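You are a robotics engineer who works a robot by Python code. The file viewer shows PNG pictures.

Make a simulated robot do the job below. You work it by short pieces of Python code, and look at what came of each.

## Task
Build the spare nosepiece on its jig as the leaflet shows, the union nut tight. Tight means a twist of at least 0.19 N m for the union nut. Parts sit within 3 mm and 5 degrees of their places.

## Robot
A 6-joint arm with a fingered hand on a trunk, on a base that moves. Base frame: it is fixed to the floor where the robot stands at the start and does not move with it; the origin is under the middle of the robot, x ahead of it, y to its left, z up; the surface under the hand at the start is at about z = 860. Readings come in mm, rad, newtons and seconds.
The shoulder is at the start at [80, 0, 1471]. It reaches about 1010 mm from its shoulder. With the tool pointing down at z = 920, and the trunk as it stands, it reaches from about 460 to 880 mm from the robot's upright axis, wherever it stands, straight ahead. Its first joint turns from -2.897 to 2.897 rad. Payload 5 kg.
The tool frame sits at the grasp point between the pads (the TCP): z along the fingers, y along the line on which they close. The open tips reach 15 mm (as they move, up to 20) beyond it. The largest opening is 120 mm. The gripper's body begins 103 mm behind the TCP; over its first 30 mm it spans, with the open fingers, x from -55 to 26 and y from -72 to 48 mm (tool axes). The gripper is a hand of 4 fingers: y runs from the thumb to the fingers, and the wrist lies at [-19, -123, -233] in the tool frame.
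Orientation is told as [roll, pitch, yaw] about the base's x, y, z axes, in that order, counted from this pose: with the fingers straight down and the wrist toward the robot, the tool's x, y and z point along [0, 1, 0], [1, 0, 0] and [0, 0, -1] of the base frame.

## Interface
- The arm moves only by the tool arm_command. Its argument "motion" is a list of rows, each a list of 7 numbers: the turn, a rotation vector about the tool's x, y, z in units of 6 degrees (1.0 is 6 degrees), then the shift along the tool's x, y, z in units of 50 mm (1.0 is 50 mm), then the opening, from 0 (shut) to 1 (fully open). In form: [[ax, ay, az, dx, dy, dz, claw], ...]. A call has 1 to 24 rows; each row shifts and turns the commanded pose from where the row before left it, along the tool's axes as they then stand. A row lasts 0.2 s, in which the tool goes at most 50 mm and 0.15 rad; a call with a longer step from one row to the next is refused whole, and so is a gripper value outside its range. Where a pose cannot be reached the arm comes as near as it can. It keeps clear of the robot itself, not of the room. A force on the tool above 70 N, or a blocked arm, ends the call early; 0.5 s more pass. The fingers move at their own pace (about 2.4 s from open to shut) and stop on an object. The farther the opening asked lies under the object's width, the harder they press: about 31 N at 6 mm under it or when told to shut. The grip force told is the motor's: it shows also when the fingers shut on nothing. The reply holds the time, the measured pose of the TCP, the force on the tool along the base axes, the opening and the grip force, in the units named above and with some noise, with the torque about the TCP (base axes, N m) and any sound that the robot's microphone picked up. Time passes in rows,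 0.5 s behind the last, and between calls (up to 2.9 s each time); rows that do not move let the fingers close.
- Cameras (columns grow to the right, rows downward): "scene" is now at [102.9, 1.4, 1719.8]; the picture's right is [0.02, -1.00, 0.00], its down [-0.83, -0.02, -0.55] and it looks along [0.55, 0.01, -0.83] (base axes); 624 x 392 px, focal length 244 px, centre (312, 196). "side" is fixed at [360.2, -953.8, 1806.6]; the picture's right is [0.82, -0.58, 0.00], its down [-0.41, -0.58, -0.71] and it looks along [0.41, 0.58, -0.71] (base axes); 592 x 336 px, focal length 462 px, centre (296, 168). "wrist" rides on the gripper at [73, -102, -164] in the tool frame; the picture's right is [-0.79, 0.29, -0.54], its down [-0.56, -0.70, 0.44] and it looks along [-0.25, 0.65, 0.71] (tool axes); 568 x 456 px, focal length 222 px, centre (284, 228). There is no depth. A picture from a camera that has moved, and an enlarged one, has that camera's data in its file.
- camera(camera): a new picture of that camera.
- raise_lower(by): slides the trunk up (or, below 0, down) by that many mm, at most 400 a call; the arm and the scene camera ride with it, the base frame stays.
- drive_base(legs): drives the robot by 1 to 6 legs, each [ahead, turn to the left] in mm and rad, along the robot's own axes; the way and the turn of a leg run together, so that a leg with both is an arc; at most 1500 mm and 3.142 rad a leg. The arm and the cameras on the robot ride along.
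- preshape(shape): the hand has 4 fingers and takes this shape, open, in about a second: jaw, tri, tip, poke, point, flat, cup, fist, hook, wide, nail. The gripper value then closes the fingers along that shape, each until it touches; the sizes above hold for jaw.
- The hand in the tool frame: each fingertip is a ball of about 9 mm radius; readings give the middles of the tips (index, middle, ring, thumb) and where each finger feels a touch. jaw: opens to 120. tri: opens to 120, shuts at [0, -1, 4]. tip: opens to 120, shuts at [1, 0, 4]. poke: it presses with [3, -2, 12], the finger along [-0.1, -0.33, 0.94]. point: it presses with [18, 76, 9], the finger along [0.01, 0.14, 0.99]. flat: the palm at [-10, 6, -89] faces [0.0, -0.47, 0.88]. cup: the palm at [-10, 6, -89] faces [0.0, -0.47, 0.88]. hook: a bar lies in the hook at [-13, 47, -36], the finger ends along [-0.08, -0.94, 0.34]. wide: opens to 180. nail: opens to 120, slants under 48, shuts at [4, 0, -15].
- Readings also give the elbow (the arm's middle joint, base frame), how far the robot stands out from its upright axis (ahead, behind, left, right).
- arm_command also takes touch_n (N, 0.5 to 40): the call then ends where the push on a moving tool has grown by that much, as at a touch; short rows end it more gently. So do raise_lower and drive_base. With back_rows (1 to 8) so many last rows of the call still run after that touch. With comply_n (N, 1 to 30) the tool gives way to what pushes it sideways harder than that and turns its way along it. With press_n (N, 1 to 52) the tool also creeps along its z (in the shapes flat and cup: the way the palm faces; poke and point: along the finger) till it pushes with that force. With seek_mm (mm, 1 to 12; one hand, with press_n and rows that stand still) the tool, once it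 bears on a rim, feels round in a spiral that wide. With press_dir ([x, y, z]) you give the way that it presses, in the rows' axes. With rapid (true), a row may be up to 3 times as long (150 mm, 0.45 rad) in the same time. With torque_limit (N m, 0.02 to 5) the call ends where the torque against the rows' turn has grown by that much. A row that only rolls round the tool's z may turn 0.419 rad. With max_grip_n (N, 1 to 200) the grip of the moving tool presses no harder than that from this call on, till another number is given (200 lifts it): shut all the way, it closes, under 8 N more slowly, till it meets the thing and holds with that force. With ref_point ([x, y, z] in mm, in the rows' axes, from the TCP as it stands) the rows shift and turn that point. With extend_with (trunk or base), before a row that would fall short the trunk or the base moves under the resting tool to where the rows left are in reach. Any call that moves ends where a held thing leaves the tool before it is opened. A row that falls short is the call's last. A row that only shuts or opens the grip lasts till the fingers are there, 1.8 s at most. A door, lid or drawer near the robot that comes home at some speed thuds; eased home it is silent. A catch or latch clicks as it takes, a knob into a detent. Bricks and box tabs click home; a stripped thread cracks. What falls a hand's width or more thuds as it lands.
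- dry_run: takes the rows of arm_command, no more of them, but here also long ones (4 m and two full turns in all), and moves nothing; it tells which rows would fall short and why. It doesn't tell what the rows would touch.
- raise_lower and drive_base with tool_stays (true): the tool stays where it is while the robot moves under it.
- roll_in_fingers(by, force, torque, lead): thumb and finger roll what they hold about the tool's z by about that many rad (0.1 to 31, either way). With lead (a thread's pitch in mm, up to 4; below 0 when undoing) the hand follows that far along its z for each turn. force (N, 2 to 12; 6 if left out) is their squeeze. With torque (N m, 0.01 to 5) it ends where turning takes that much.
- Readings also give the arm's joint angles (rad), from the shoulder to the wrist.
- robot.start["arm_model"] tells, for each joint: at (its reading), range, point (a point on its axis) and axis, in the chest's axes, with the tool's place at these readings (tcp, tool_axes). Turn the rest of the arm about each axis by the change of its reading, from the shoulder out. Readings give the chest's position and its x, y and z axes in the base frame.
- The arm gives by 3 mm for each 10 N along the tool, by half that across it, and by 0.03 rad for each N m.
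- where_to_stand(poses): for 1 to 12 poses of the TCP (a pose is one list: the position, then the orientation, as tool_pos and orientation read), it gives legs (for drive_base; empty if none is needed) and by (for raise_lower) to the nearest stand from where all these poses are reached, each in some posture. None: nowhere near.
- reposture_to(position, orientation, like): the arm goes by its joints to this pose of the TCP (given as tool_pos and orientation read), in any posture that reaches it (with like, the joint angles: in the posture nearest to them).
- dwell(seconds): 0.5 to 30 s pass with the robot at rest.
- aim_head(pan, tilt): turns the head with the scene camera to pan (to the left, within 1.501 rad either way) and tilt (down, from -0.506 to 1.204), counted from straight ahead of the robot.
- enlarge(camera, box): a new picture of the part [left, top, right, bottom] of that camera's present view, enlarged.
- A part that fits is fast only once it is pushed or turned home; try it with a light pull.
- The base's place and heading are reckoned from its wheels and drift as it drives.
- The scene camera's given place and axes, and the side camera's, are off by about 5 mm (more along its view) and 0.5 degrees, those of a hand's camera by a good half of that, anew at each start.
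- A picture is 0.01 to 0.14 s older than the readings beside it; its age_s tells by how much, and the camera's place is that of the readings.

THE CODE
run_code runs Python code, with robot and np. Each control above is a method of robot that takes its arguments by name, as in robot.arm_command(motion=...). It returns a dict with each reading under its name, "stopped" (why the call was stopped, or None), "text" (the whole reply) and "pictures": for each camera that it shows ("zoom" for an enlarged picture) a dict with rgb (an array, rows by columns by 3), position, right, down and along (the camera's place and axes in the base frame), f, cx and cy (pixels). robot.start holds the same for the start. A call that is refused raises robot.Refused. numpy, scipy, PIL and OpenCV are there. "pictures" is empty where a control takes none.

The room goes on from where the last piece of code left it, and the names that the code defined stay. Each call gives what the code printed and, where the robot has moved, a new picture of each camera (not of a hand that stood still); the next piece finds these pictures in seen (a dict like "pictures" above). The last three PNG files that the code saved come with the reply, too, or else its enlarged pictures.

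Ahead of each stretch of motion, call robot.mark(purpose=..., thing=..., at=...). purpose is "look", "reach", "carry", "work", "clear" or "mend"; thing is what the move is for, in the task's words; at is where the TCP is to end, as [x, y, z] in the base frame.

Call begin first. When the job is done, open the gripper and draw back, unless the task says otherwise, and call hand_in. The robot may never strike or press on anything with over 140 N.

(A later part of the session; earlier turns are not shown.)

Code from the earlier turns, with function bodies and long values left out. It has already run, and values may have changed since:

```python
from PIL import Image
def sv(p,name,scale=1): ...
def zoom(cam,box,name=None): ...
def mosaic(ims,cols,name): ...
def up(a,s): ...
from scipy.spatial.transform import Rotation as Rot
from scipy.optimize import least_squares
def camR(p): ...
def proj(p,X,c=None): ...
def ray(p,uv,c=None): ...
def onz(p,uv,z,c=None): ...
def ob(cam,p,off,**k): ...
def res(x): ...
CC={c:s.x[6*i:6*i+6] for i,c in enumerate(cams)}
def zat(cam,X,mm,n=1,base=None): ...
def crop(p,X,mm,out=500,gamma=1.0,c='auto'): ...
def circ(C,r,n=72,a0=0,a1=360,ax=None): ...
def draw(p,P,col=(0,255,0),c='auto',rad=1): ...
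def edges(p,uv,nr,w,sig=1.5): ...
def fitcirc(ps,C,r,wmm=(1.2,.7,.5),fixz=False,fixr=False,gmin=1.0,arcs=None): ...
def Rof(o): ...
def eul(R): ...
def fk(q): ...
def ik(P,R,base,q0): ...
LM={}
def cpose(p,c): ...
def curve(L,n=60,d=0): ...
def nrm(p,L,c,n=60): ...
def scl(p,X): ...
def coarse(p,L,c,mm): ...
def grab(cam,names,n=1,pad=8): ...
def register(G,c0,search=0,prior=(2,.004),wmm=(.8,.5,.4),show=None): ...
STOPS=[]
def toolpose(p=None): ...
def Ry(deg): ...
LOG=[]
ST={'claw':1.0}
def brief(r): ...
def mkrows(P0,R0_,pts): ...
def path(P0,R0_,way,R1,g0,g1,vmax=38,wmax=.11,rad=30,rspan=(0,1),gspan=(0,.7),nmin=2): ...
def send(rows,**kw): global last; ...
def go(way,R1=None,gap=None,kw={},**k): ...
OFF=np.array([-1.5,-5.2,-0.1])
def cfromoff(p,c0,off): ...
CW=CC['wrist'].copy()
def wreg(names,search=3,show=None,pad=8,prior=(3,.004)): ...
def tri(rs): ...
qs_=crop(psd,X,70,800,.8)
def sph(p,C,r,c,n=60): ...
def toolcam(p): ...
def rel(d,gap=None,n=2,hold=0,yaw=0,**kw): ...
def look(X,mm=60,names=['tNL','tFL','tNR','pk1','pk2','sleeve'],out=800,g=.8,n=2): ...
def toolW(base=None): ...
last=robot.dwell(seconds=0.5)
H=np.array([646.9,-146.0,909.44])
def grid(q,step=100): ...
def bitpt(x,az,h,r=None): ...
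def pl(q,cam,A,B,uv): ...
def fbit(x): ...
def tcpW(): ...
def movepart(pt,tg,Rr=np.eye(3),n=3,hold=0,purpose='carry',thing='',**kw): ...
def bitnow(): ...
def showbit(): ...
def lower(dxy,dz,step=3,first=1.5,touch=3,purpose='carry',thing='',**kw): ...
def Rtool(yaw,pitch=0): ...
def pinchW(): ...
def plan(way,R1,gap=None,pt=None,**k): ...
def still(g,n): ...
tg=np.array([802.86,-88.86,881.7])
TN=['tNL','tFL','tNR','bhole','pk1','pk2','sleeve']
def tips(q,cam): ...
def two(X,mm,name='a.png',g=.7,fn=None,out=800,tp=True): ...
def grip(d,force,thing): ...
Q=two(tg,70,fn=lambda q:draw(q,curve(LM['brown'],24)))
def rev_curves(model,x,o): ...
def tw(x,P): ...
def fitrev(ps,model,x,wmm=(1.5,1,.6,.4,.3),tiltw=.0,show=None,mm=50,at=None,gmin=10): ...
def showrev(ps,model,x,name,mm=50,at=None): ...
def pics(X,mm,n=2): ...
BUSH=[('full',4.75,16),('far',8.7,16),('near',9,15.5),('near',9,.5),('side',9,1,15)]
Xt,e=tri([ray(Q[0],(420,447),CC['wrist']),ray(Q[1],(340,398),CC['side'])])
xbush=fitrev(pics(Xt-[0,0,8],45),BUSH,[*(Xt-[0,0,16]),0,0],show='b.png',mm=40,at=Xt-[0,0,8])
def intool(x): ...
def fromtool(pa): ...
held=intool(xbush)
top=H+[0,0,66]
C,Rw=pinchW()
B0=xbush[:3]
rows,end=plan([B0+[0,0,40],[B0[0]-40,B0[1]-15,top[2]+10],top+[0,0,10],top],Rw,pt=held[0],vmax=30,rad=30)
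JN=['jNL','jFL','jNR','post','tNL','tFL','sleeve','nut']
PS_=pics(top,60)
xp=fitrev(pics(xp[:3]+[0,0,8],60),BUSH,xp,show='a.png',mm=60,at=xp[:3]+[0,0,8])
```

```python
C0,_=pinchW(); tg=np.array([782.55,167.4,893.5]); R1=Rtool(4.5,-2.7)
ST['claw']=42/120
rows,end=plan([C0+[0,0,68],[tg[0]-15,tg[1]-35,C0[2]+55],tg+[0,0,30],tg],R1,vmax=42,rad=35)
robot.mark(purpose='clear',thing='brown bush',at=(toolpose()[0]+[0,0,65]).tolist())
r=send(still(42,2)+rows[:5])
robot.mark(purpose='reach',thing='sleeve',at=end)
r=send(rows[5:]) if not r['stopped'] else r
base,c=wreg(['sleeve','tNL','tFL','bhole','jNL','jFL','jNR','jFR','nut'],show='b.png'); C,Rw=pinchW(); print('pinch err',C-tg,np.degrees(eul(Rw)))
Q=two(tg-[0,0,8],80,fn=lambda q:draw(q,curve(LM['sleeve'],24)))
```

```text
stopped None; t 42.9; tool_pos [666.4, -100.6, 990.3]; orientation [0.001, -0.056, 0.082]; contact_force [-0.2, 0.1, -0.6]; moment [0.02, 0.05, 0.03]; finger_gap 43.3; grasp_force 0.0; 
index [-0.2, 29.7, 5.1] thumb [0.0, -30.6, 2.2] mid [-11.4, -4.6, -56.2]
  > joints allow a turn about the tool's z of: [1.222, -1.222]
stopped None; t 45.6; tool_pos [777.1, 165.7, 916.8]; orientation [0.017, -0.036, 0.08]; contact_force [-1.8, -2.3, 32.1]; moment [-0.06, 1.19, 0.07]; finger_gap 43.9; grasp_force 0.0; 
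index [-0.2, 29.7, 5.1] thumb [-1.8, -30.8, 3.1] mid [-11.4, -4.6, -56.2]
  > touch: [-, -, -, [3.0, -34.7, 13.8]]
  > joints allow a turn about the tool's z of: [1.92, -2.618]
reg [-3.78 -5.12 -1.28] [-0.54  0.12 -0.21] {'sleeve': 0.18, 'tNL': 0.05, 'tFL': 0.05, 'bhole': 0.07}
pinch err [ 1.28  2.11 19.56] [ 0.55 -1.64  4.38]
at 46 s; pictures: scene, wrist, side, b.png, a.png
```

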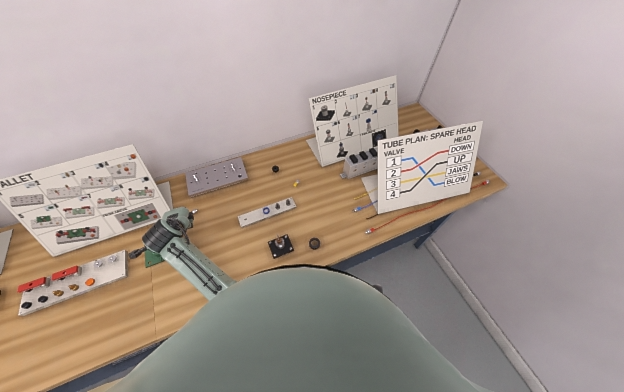

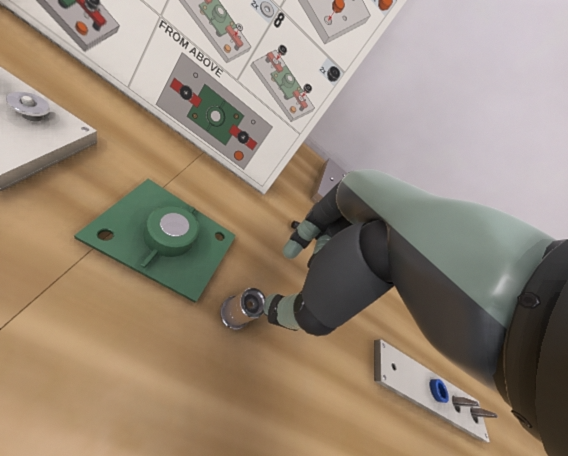

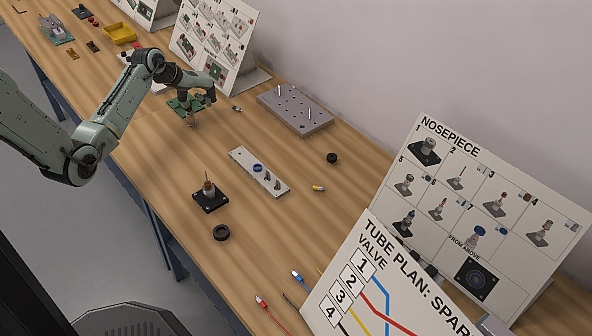

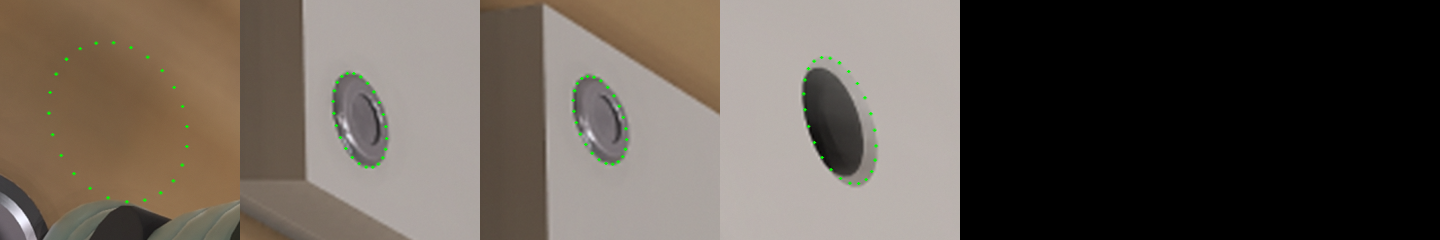

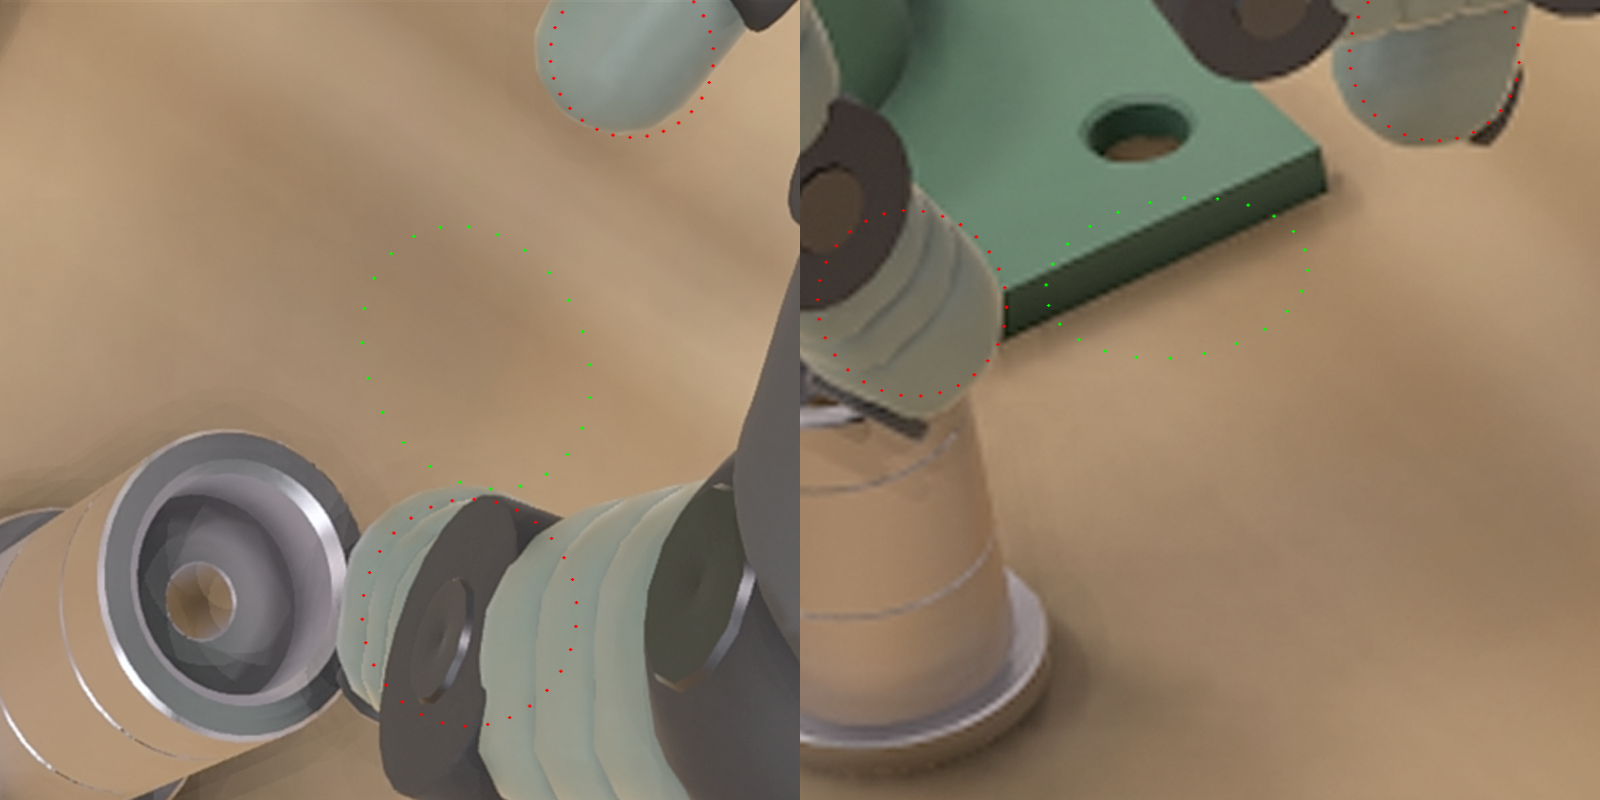

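```python
base,c=wreg(['tNL','tFL','bhole','blue','pk1','tNR'])
SLV=[('full',10.2,40.9),('far',12.6,40.9),('near',12.85,40.5),('side',12.85,6,39),('near',15.6,2.8),('near',15.6,.4)]
Xt,e=tri([ray(Q[0],(235,585),CC['wrist']),ray(Q[1],(30,370),CC['side'])]); print(Xt,e)
Xt=onz(Q[0],(235,585),901.2,CC['wrist']); print(Xt)
xs=fitrev(pics(Xt-[0,0,20],75),SLV,[*Xt[:2],860.3,0,0],wmm=(2,1.5,1,.6,.4,.3),show='a.png',mm=75,at=Xt-[0,0,20])
print(np.array(rows).round(2)); print(end)
Pc,Rc_=np.array(LOG[-2]['tool_pos']),Rof(LOG[-2]['orientation'])
for row in rows[5:]:
    Pc=Pc+Rc_@np.array(row[3:6])*50; Rc_=Rc_@Rot.from_rotvec(np.radians(6)*np.array(row[:3])).as_matrix(); print(Pc)
```

```text
reg [-2.57 -1.54 -2.68] [ 0.06 -0.04 -0.22] {'tNL': 0.03, 'tFL': 0.06, 'bhole': 0.06, 'blue': 0.07, 'pk1': 0.04, 'tNR': 0.06}
[749.4  177.26 898.37] [0.38, 0.38]
[748.5  178.09 901.2 ]
fit [748.72 178.23 860.34] tilt [1.11 0.89] inliers 0.75
[[ 0.    0.    0.   -0.    0.01 -0.1   0.35]
 [ 0.    0.    0.   -0.    0.02 -0.28  0.35]
 [ 0.01  0.    0.    0.01  0.03 -0.43  0.35]
 [ 0.01  0.    0.    0.26  0.16 -0.44  0.35]
 [ 0.01  0.    0.    0.59  0.3  -0.04  0.35]
 [ 0.01  0.    0.    0.66  0.34  0.05  0.35]
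 [ 0.01  0.    0.01  0.71  0.36  0.05  0.35]
 [ 0.01  0.    0.01  0.73  0.37  0.06  0.35]
 [ 0.01  0.    0.01  0.73  0.37  0.06  0.35]
 [ 0.01  0.    0.01  0.71  0.36  0.05  0.35]
 [ 0.01  0.    0.    0.66  0.33  0.1   0.35]
 [ 0.01  0.    0.    0.5   0.24  0.36  0.35]
 [ 0.01  0.    0.    0.29  0.13  0.47  0.35]
 [ 0.01  0.    0.    0.14  0.05  0.41  0.35]
 [ 0.    0.    0.    0.01 -0.01  0.28  0.35]
 [ 0.    0.    0.   -0.   -0.    0.1   0.35]]
[774.9320334958078, 167.1985535216749, 896.9900181147199]
[680.67 -66.2  988.72]
[695.94 -29.42 987.02]
[711.7    8.56 985.28]
[727.46  46.54 983.53]
[742.72  83.33 981.84]
[756.89 117.41 977.65]
[767.74 143.2  960.17]
[774.15 158.17 937.18]
[777.21 165.33 916.99]
[777.34 165.65 903.  ]
[777.33 165.66 898.05]
at 46 s; pictures: a.png
```

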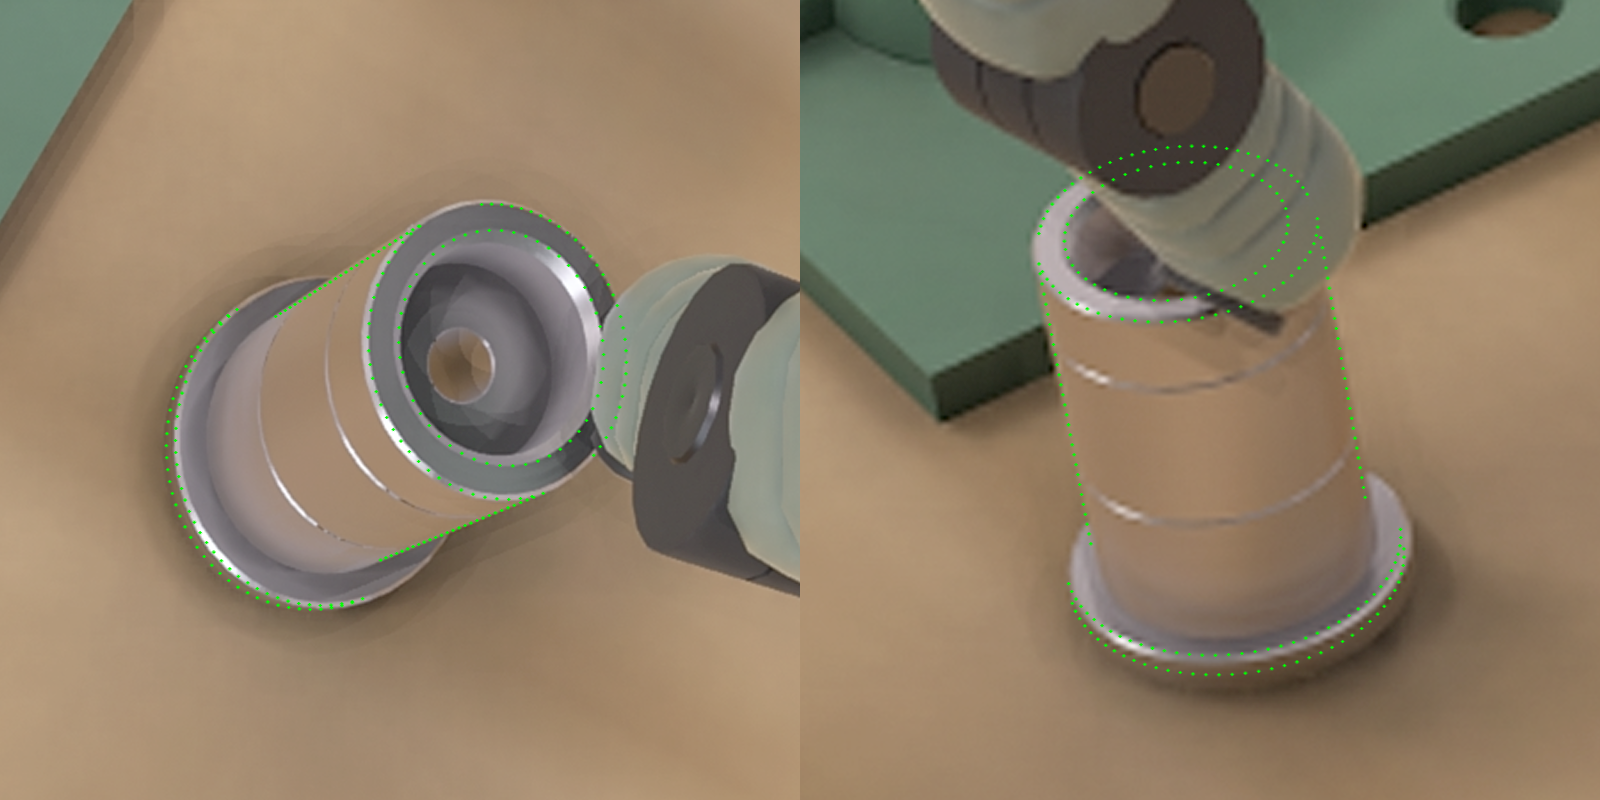

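```python
P,R=toolpose(); Rc_=Rtool(4.6,-3.2); g=ST['claw']
Pc=np.array([777.3,165.7,898.0])
pts=[(Pc+[0,0,z],Rc_,g) for z in (6,14,22,30)]+[(Pc+d,Rc_,g) for d in ([-5,1.5,35],[-17,5.5,36],[-29,9.5,34],[-33.5,10.7,32])]
robot.mark(purpose='mend',thing='sleeve',at=pts[-1][0].tolist())
r=send(mkrows(Pc,Rc_,pts))
TL=['tNL','tFL','bhole','blue','pk1','tNR','jNL','jFL']
base,c=wreg(TL); C,Rw=pinchW(); print('pinch',C,np.degrees(eul(Rw)))
SLV=[('full',10.2,40.9),('far',12.6,40.9),('near',12.85,40.5),('side',12.85,6,39),('near',15.1,2.8),('near',15.3,.4)]
xs=fitrev(pics(Xt-[0,0,20],75),SLV,[749,178,860.3,0,0],wmm=(2,1.5,1,.6,.4,.3),show='a.png',mm=75,at=Xt-[0,0,20])
```

```text
stopped None; t 47.6; tool_pos [744.2, 176.5, 931.4]; orientation [0.006, -0.05, 0.077]; contact_force [0.0, 0.2, -0.6]; moment [-0.01, 0.04, 0.01]; finger_gap 41.4; grasp_force 0.0; 
index [-0.2, 29.7, 5.1] thumb [-0.2, -31.9, 4.1] mid [-11.4, -4.6, -56.2]
  > joints allow a turn about the tool's z of: [1.396, -3.491]
reg [-2.15 -0.75 -1.42] [ 0.56  0.37 -0.08] {'tNL': 0.17, 'tFL': 0.19, 'bhole': 0.23, 'blue': 0.21, 'pk1': 0.17, 'tNR': 0.13}
pinch [751.05 177.88 925.74] [ 0.31 -3.49  4.58]
fit [749.96 179.03 860.85] tilt [ 2.13 -1.34] inliers 0.68
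at 48 s; pictures: scene, wrist, side, a.png
```

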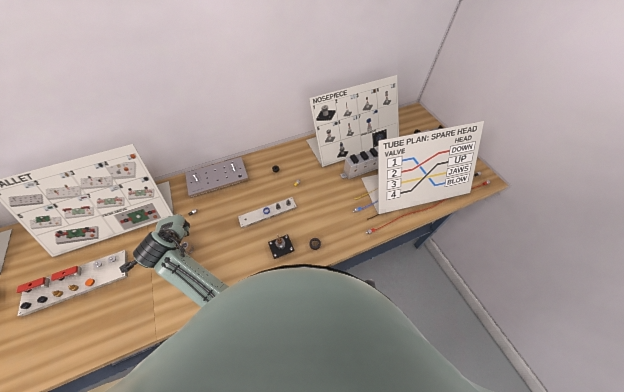

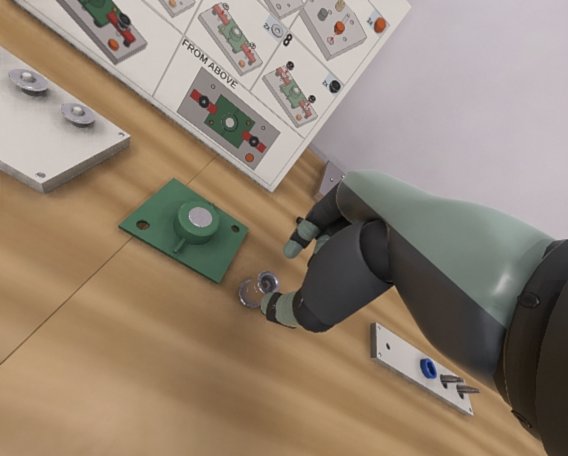

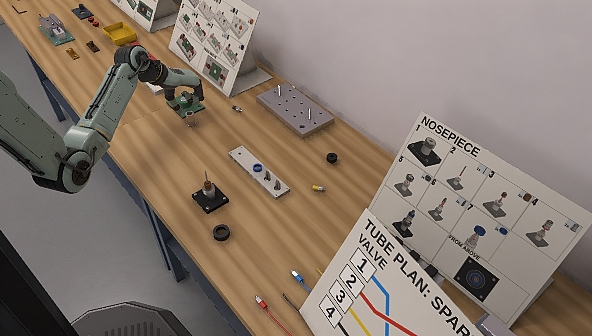

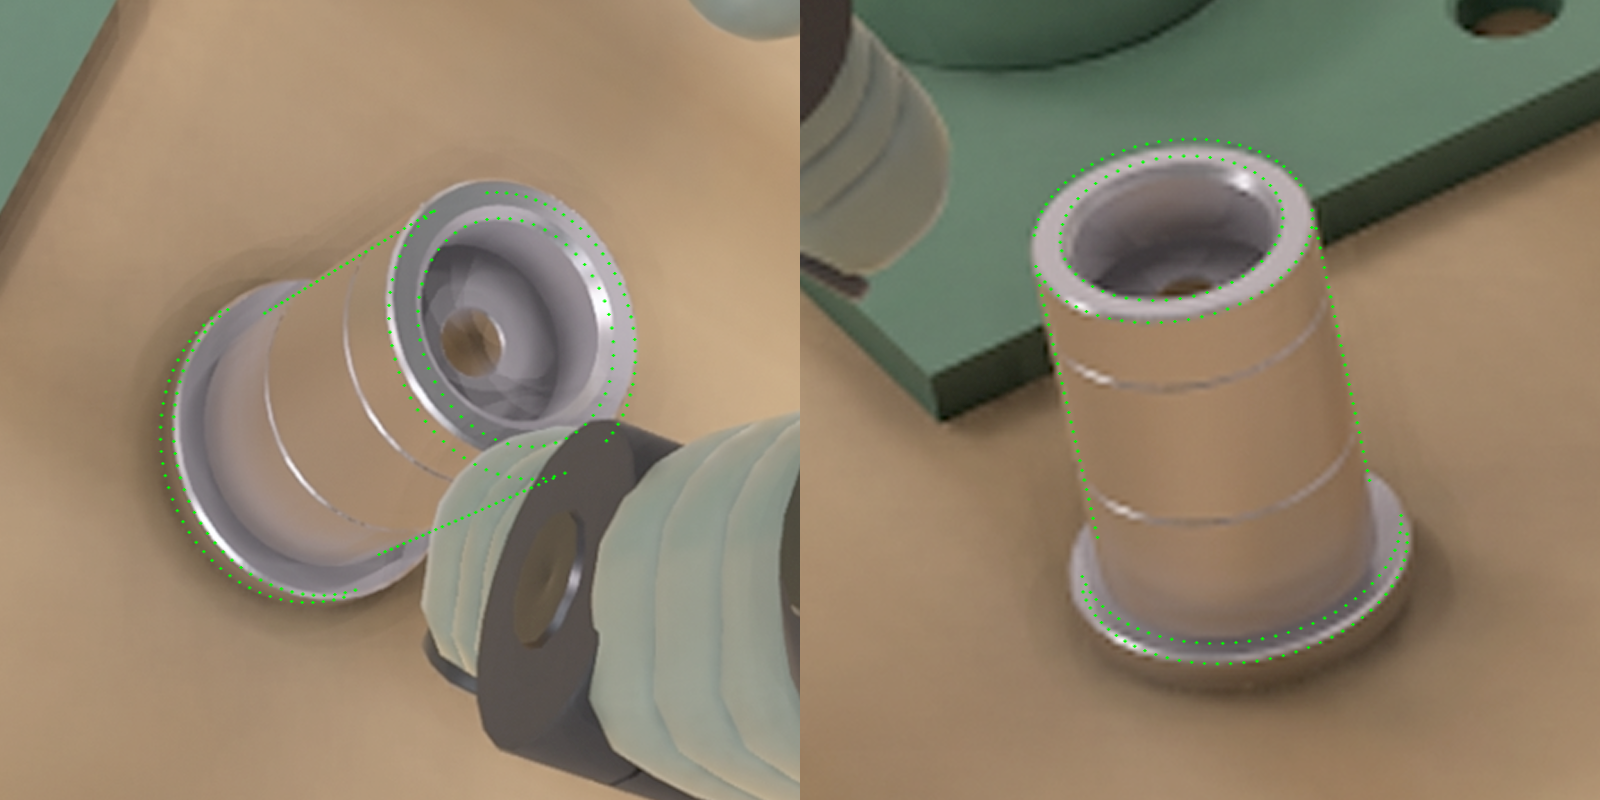

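```python
CW=np.r_[CW[:3],np.radians([0.03,0.12,-0.2])]
STOPS.pop()
def wreg(names,search=6,show=None,pad=10,prior=(3,.003)):
    b=zoom('wrist',[0,0,568,456]); c0=cfromoff(b,CW,OFF); CC['wrist']=c0
    base,G=grab('wrist',names,pad=pad)
    c,D=register(G,c0,search=search,prior=prior,show=show); CC['wrist']=c
    STOPS.append(dict(base=base,G=G,D=D,c=c,LM={k:LM[k].copy() for k in G},t=last['t']))
    return base,c
base,c=wreg(TL,show='b.png'); C,Rw=pinchW(); print('pinch',C,np.degrees(eul(Rw)))
PS_=pics(Xt-[0,0,20],75)
print(fitcirc(PS_,[749.3,177.8,901.2],10.2,wmm=(1,.6,.4)))
x,_,_=fitcirc(PS_,[749.3,177.8,901.2],10.2,wmm=(1,.6,.4))
ims=[]
for p in PS_:
    q=crop(p,Xt-[0,0,20],75,800,.7); 
    draw(q,circ(x[:3],x[3]))
    for z,r_,col in [(860.3,15.2,(255,0,0)),(863.3,15.2,(0,0,255)),(900.9,12.85,(255,0,0)),(891,3.1,(255,0,0))]: draw(q,circ([*x[:2],z],r_),col)
    ims.append(q['rgb'])
mosaic(ims,2,'a.png')
```

```text
reg [-1.34 -2.15 -3.25] [ 0.08  0.06 -0.3 ] {'tNL': 0.03, 'tFL': 0.07, 'bhole': 0.05, 'blue': 0.07, 'pk1': 0.05, 'tNR': 0.05}
pinch [749.22 178.2  926.97] [ 0.24 -2.88  4.63]
(array([749.09, 177.64, 901.33,  10.15]), np.float64(0.0637972350980622), 182)
at 48 s; pictures: b.png, a.png
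```

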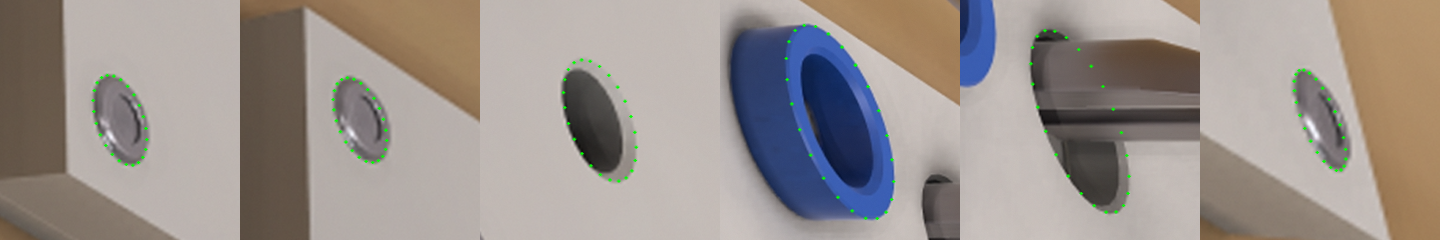

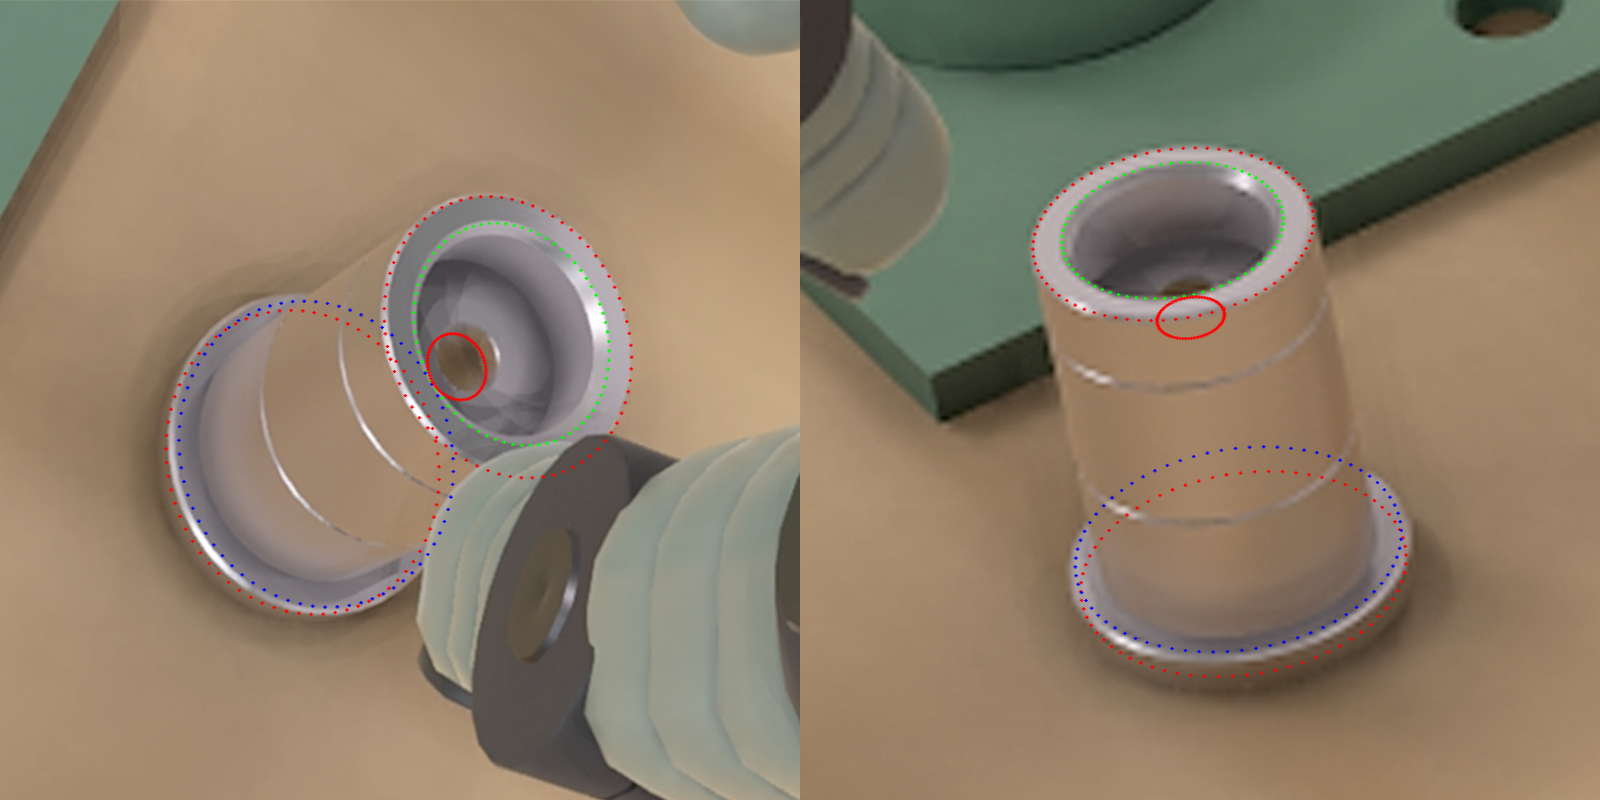

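```python
LM['sleeve']=np.array([749.09,177.64,900.9,12.85]); tg=np.array([749.1,177.6,893.])
r=lower([0,-.5],34,step=5,first=4,touch=4,purpose='reach',thing='sleeve')
if not r['stopped']:
    r=grip([0,0,0],12,'sleeve')
base,c=wreg(TL); C,Rw=pinchW(); print('pinch err',C-tg,np.degrees(eul(Rw)))
SLV=[('full',10.2,41.3),('far',12.6,41.3),('near',12.85,40.9),('side',12.85,8,39),('near',15.7,3.0),('near',12.9,33),('near',12.9,16.5),('far',3.1,33.2)]
xs=fitrev(pics(tg-[0,0,12],75),SLV,[749.1,177.6,860,0,0],wmm=(2,1.5,1,.6,.4,.3),show='a.png',mm=75,at=tg-[0,0,12])
```

```text
stopped None; t 49.3; tool_pos [744.5, 175.2, 898.2]; orientation [0.005, -0.047, 0.078]; contact_force [-0.8, -0.1, -0.1]; moment [-0.02, -0.01, 0.01]; finger_gap 41.4; grasp_force 0.0; 
index [-0.2, 29.7, 5.1] thumb [-0.2, -31.9, 4.1] mid [-11.4, -4.6, -56.2]
  > joints allow a turn about the tool's z of: [2.269, -2.967]
stopped None; t 51.4; tool_pos [744.2, 175.3, 898.3]; orientation [0.005, -0.049, 0.078]; contact_force [0.7, 0.3, 0.1]; moment [0.01, -0.03, -0.05]; finger_gap 21.7; grasp_force 11.8; 
index [2.0, 19.1, 5.1] thumb [-0.4, -19.5, 2.6] mid [-10.9, -4.2, -64.9]
  > mean force: [-0.06, 0.01, 0.03]
  > touch: [[1.3, 13.3, 3.3], -, -, [0.8, -11.6, 4.0]]
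  > joints allow a turn about the tool's z of: [2.269, -2.967]
reg [-2.98 -2.04 -2.74] [ 0.03 -0.05 -0.22] {'tNL': 0.04, 'tFL': 0.06, 'bhole': 0.04, 'blue': 0.08, 'pk1': 0.03, 'tNR': 0.06}
pinch err [ 0.5  -0.36  1.1 ] [ 0.28 -2.78  4.65]
fit [750.32 178.28 860.5 ] tilt [0.52 0.64] inliers 0.82
at 51 s; pictures: scene, wrist, side, a.png
```

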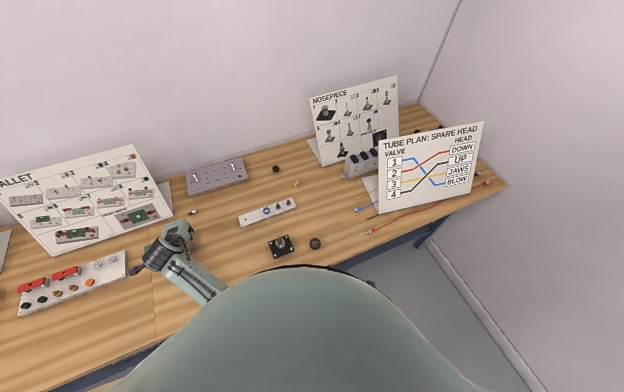

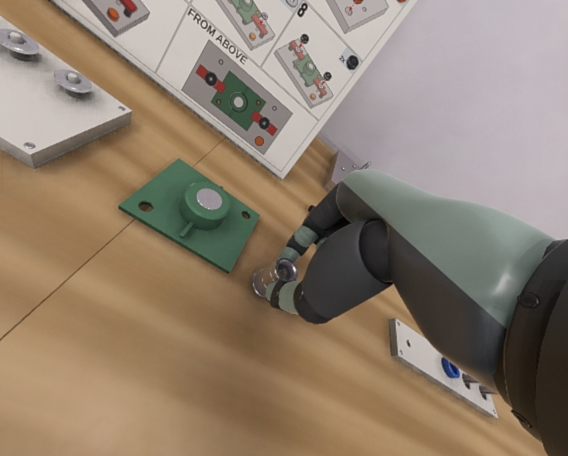

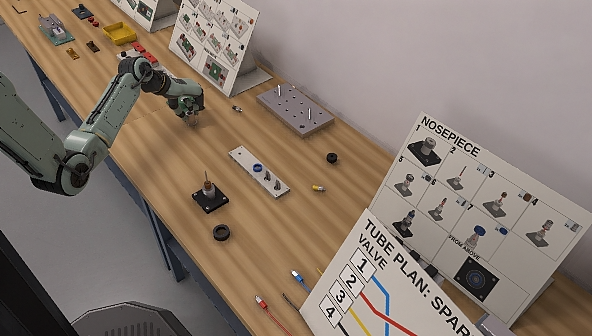

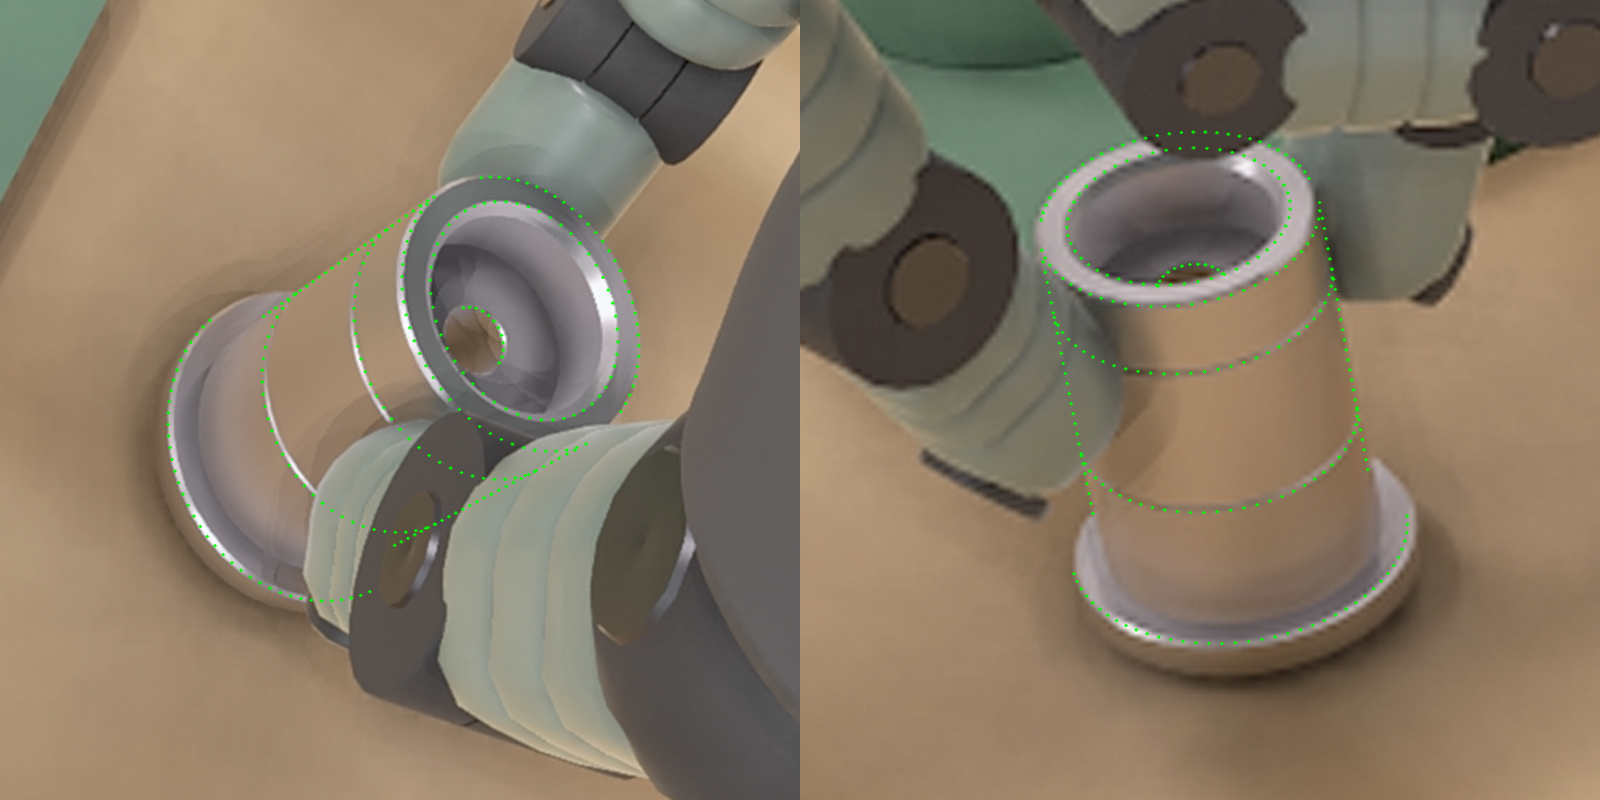

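```python
held=intool(xs); top=H+[0,0,67]; C,Rw=pinchW(); B0=xs[:3]
rows,end=plan([B0+[0,0,60],[B0[0]-30,B0[1]-90,top[2]+14],top+[0,0,14],top],Rw,pt=held[0],vmax=36,rad=35)
robot.mark(purpose='carry',thing='sleeve',at=end); r=send(rows)
JN=['jNL','jFL','jNR','tNL','tFL','bhole','blue','nut']
base,c=wreg(JN); xp=fromtool(held); print(xp[:3]-H,np.degrees(xp[3:]))
xp=fitrev(pics(xp[:3]+[0,0,15],85),SLV,xp,wmm=(2,1.5,1,.6,.4,.3),show='a.png',mm=85,at=xp[:3]+[0,0,15]); print(xp[:3]-H)
```

```text
stopped None; t 55.3; tool_pos [638.9, -146.4, 1013.2]; orientation [0.003, -0.048, 0.072]; contact_force [-0.8, 0.3, 0.1]; moment [0.0, -0.03, -0.02]; finger_gap 21.7; grasp_force 12.4; 
index [2.0, 19.1, 5.1] thumb [-0.4, -19.5, 2.6] mid [-11.8, -1.4, -68.4]
  > touch: [[0.9, 12.5, 4.5], -, -, [1.1, -12.1, 3.1]]
  > joints allow a turn about the tool's z of: [1.222, -1.047]
reg [-2.65 -2.79 -2.38] [ 0.06  0.28 -0.22] {'jNL': 0.05, 'jFL': 0.06, 'jNR': 0.07, 'tNL': 0.03, 'tFL': 0.04, 'bhole': 0.07, 'blue': 0.05, 'nut': 0.02}
[-1.06  0.83 65.1 ] [0.36 0.51]
fit [ 645.71 -145.43  975.98] tilt [-0.86 -0.02] inliers 0.69
[-1.19  0.57 66.54]
at 55 s; pictures: scene, wrist, side, a.png
```

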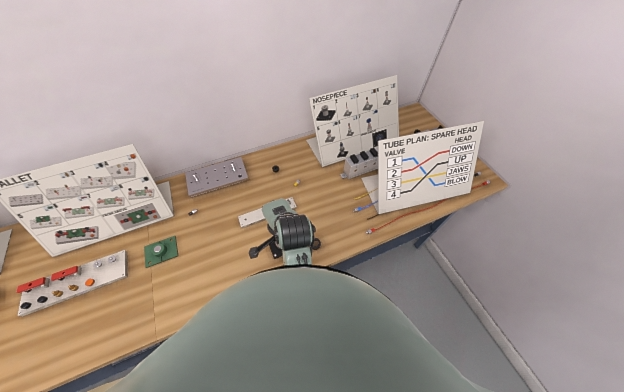

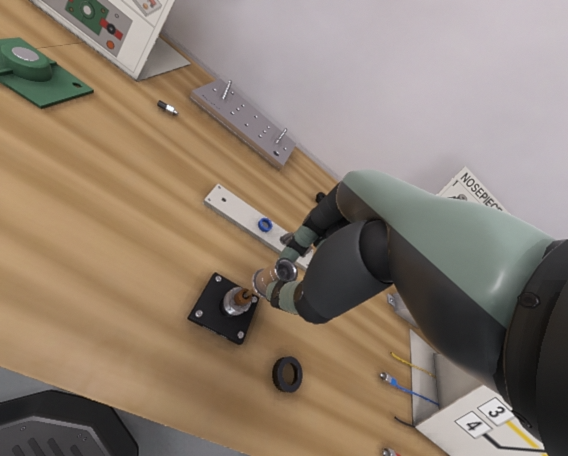

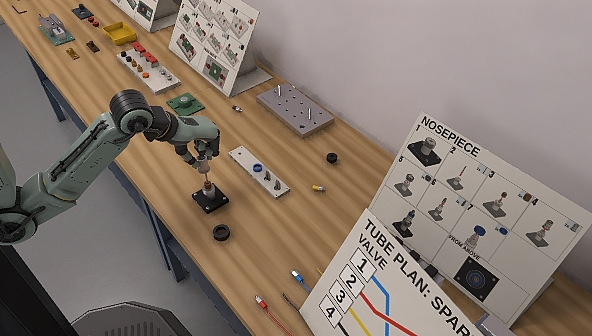

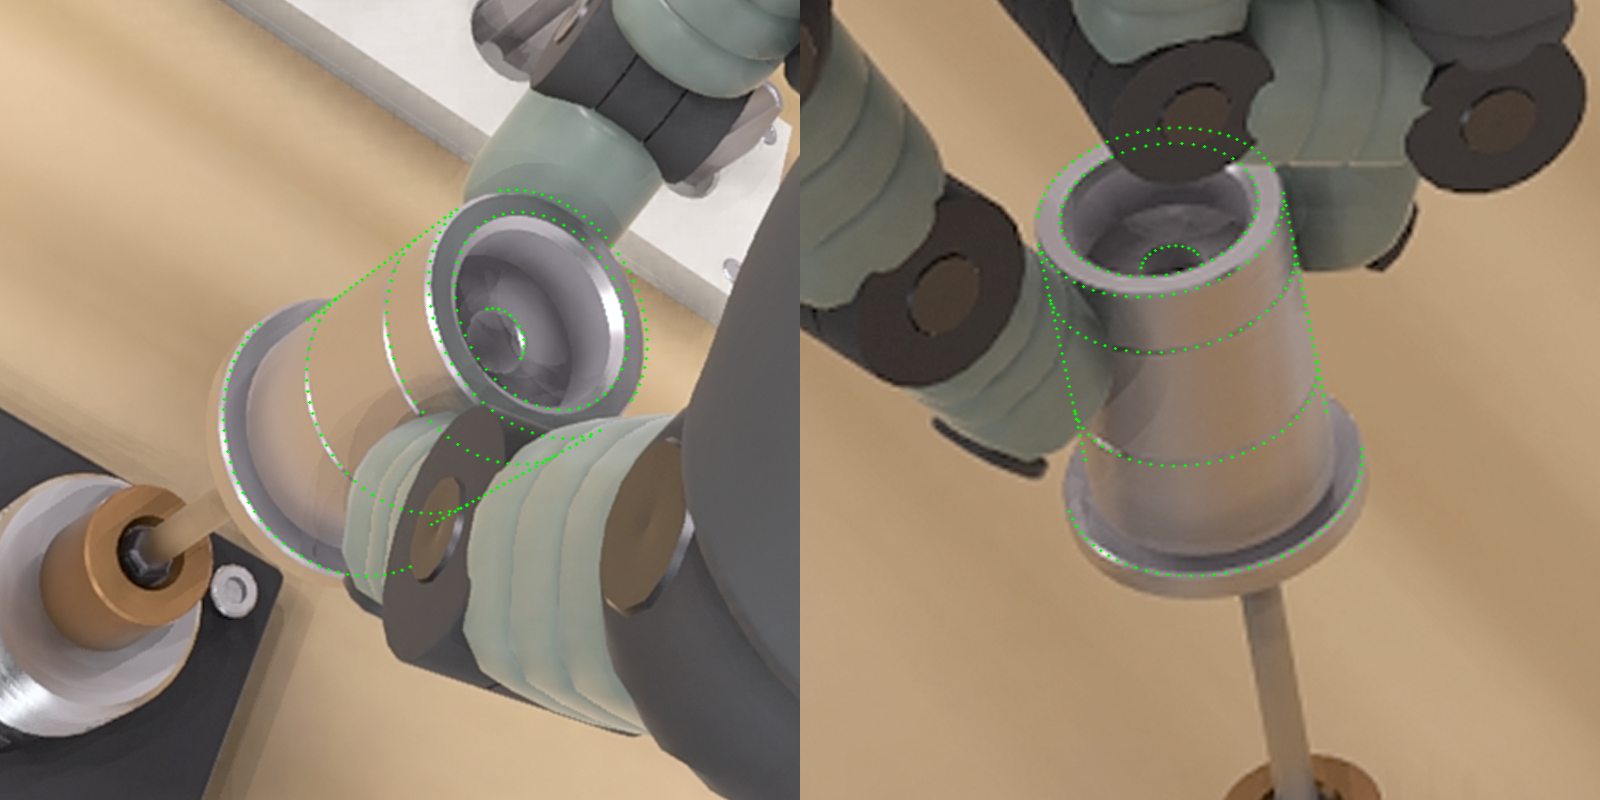

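```python
held=intool(xp)
def seat(x,dz,target=H,bias=(0,0),step=5,first=4,touch=3,thing='',level=1.0,**kw):
    """stand the held part upright over target, then go down"""
    T,Rw=tcpW(); P,R=toolpose(); Rr=Rot.from_rotvec([-x[3]*level,-x[4]*level,0]).as_matrix()
    T1=np.r_[target[:2]+np.array(bias),x[2]]+Rr@(T-x[:3]); zs=list(np.arange(first,dz,step))+[dz]
    pts=[(T1-[0,0,z],Rr@Rw,ST['claw']) for z in zs]
    robot.mark(purpose='carry',thing=thing,at=(P+pts[-1][0]-T).tolist()); print('shift',T1-T)
    if touch: kw['touch_n']=touch
    return send(mkrows(T,Rw,pts),**kw)
r=seat(xp,69.5,bias=(0,-.3),thing='sleeve',level=.8)
base,c=wreg(JN); xp=fromtool(held); print(xp[:3]-H,np.degrees(xp[3:]))
xp=fitrev(pics(xp[:3]+[0,0,20],85),SLV,xp,wmm=(2,1.5,1,.6,.4,.3),show='a.png',mm=85,at=xp[:3]+[0,0,20]); print(xp[:3]-H)
```

```text
shift [ 1.2  -1.3  -0.03]
stopped stopped in row 15: the force on the tool changed by as much as was asked; the commanded pose now lies on the row's line, as far along as the tool got; t 58.9; tool_pos [638.7, -149.6, 947.0]; orientation [0.014, -0.052, 0.073]; contact_force [0.2, -0.2, 2.1]; moment [-0.04, -0.04, -0.01]; finger_gap 21.7; grasp_force 11.8; 
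index [2.0, 19.1, 5.1] thumb [-0.4, -19.5, 2.6] mid [-11.8, -1.4, -68.4]
  > touch: [[1.9, 12.8, 4.6], -, -, [2.0, -11.9, 2.4]]
  > joints allow a turn about the tool's z of: [0.0, -1.222]
  > stopped in row 15: the force on the tool changed by as much as was asked; the commanded pose now lies on the row's line, as far along as the tool got
reg [-3.81 -2.63 -1.59] [ 0.06  0.3  -0.15] {'jNL': 0.05, 'jFL': 0.06, 'jNR': 0.06, 'tNL': 0.03, 'tFL': 0.05, 'bhole': 0.06, 'blue': 0.07, 'nut': 0.02}
[-0.43 -0.41  0.67] [-0.42 -0.19]
fit [ 646.59 -145.85  910.22] tilt [ 0.57 -0.39] inliers 0.74
[-0.31  0.15  0.78]
at 59 s; pictures: scene, wrist, side, a.png
```

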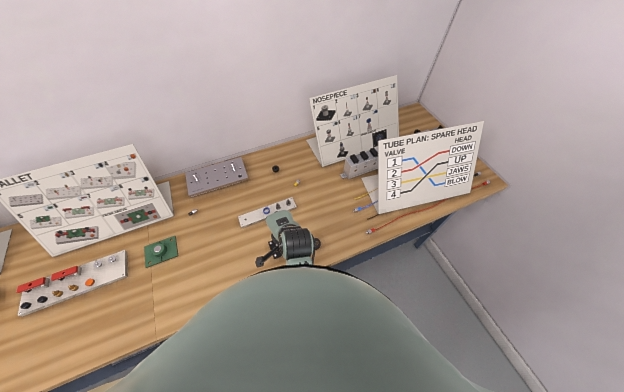

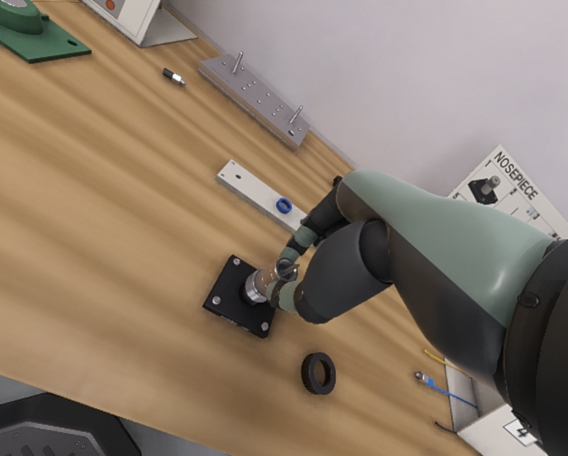

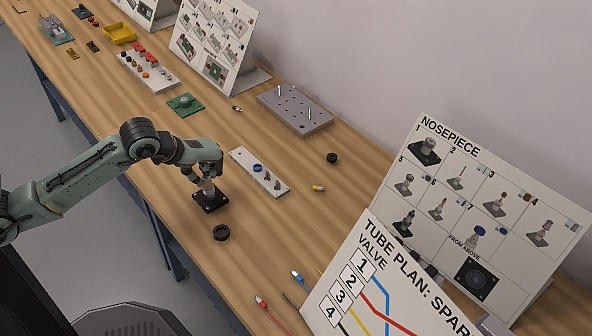

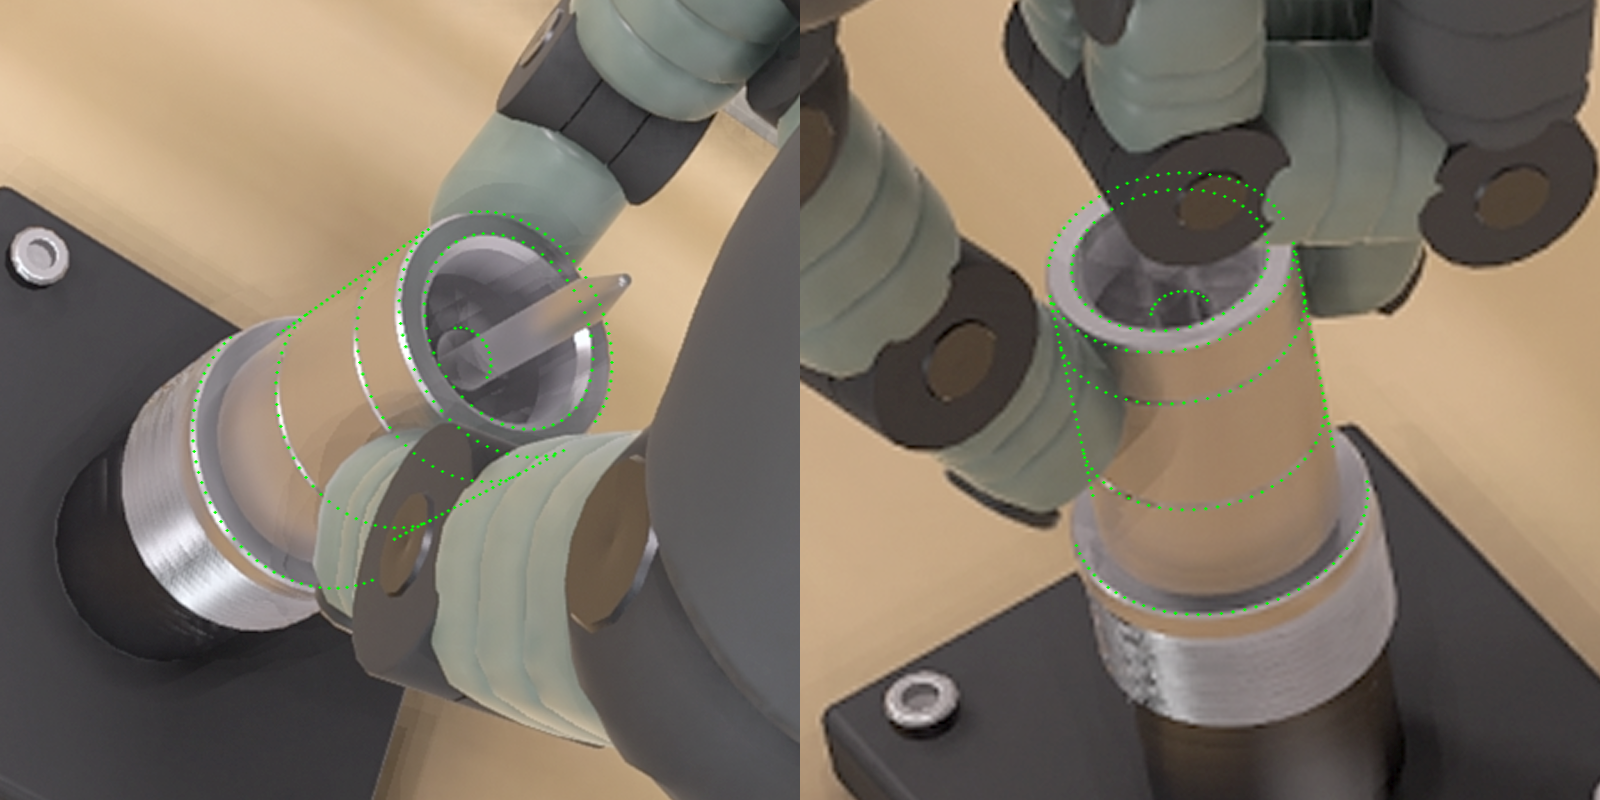

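```python
T,Rw=tcpW()
Xh=T+[10,-10,45]
q=crop(zat('side',Xh,130,n=2),Xh,130,1000,.6)
def onplane(q,uv,xt,T,Rw,cam='side'):
    o,d=ray(q,uv,CC[cam]); o=Rw.T@(o-T); d=Rw.T@d; return o+d*(xt-o[0])/d[0]
ft=np.array(last['fingertips']); print(ft)
for k in range(4): draw(q,T+Rw@ft[k],(255,0,0),rad=3)
Image.fromarray(grid(q)).save('a.png'); qh=q
o,d=ray(qs_,(365,50),CC['side'])
```

```text
[[  2.   19.1   5.1]
 [-11.8  -1.4 -68.4]
 [-33.   -4.7 -78.1]
 [ -0.4 -19.5   2.6]]
at 59 s; pictures: a.png
```

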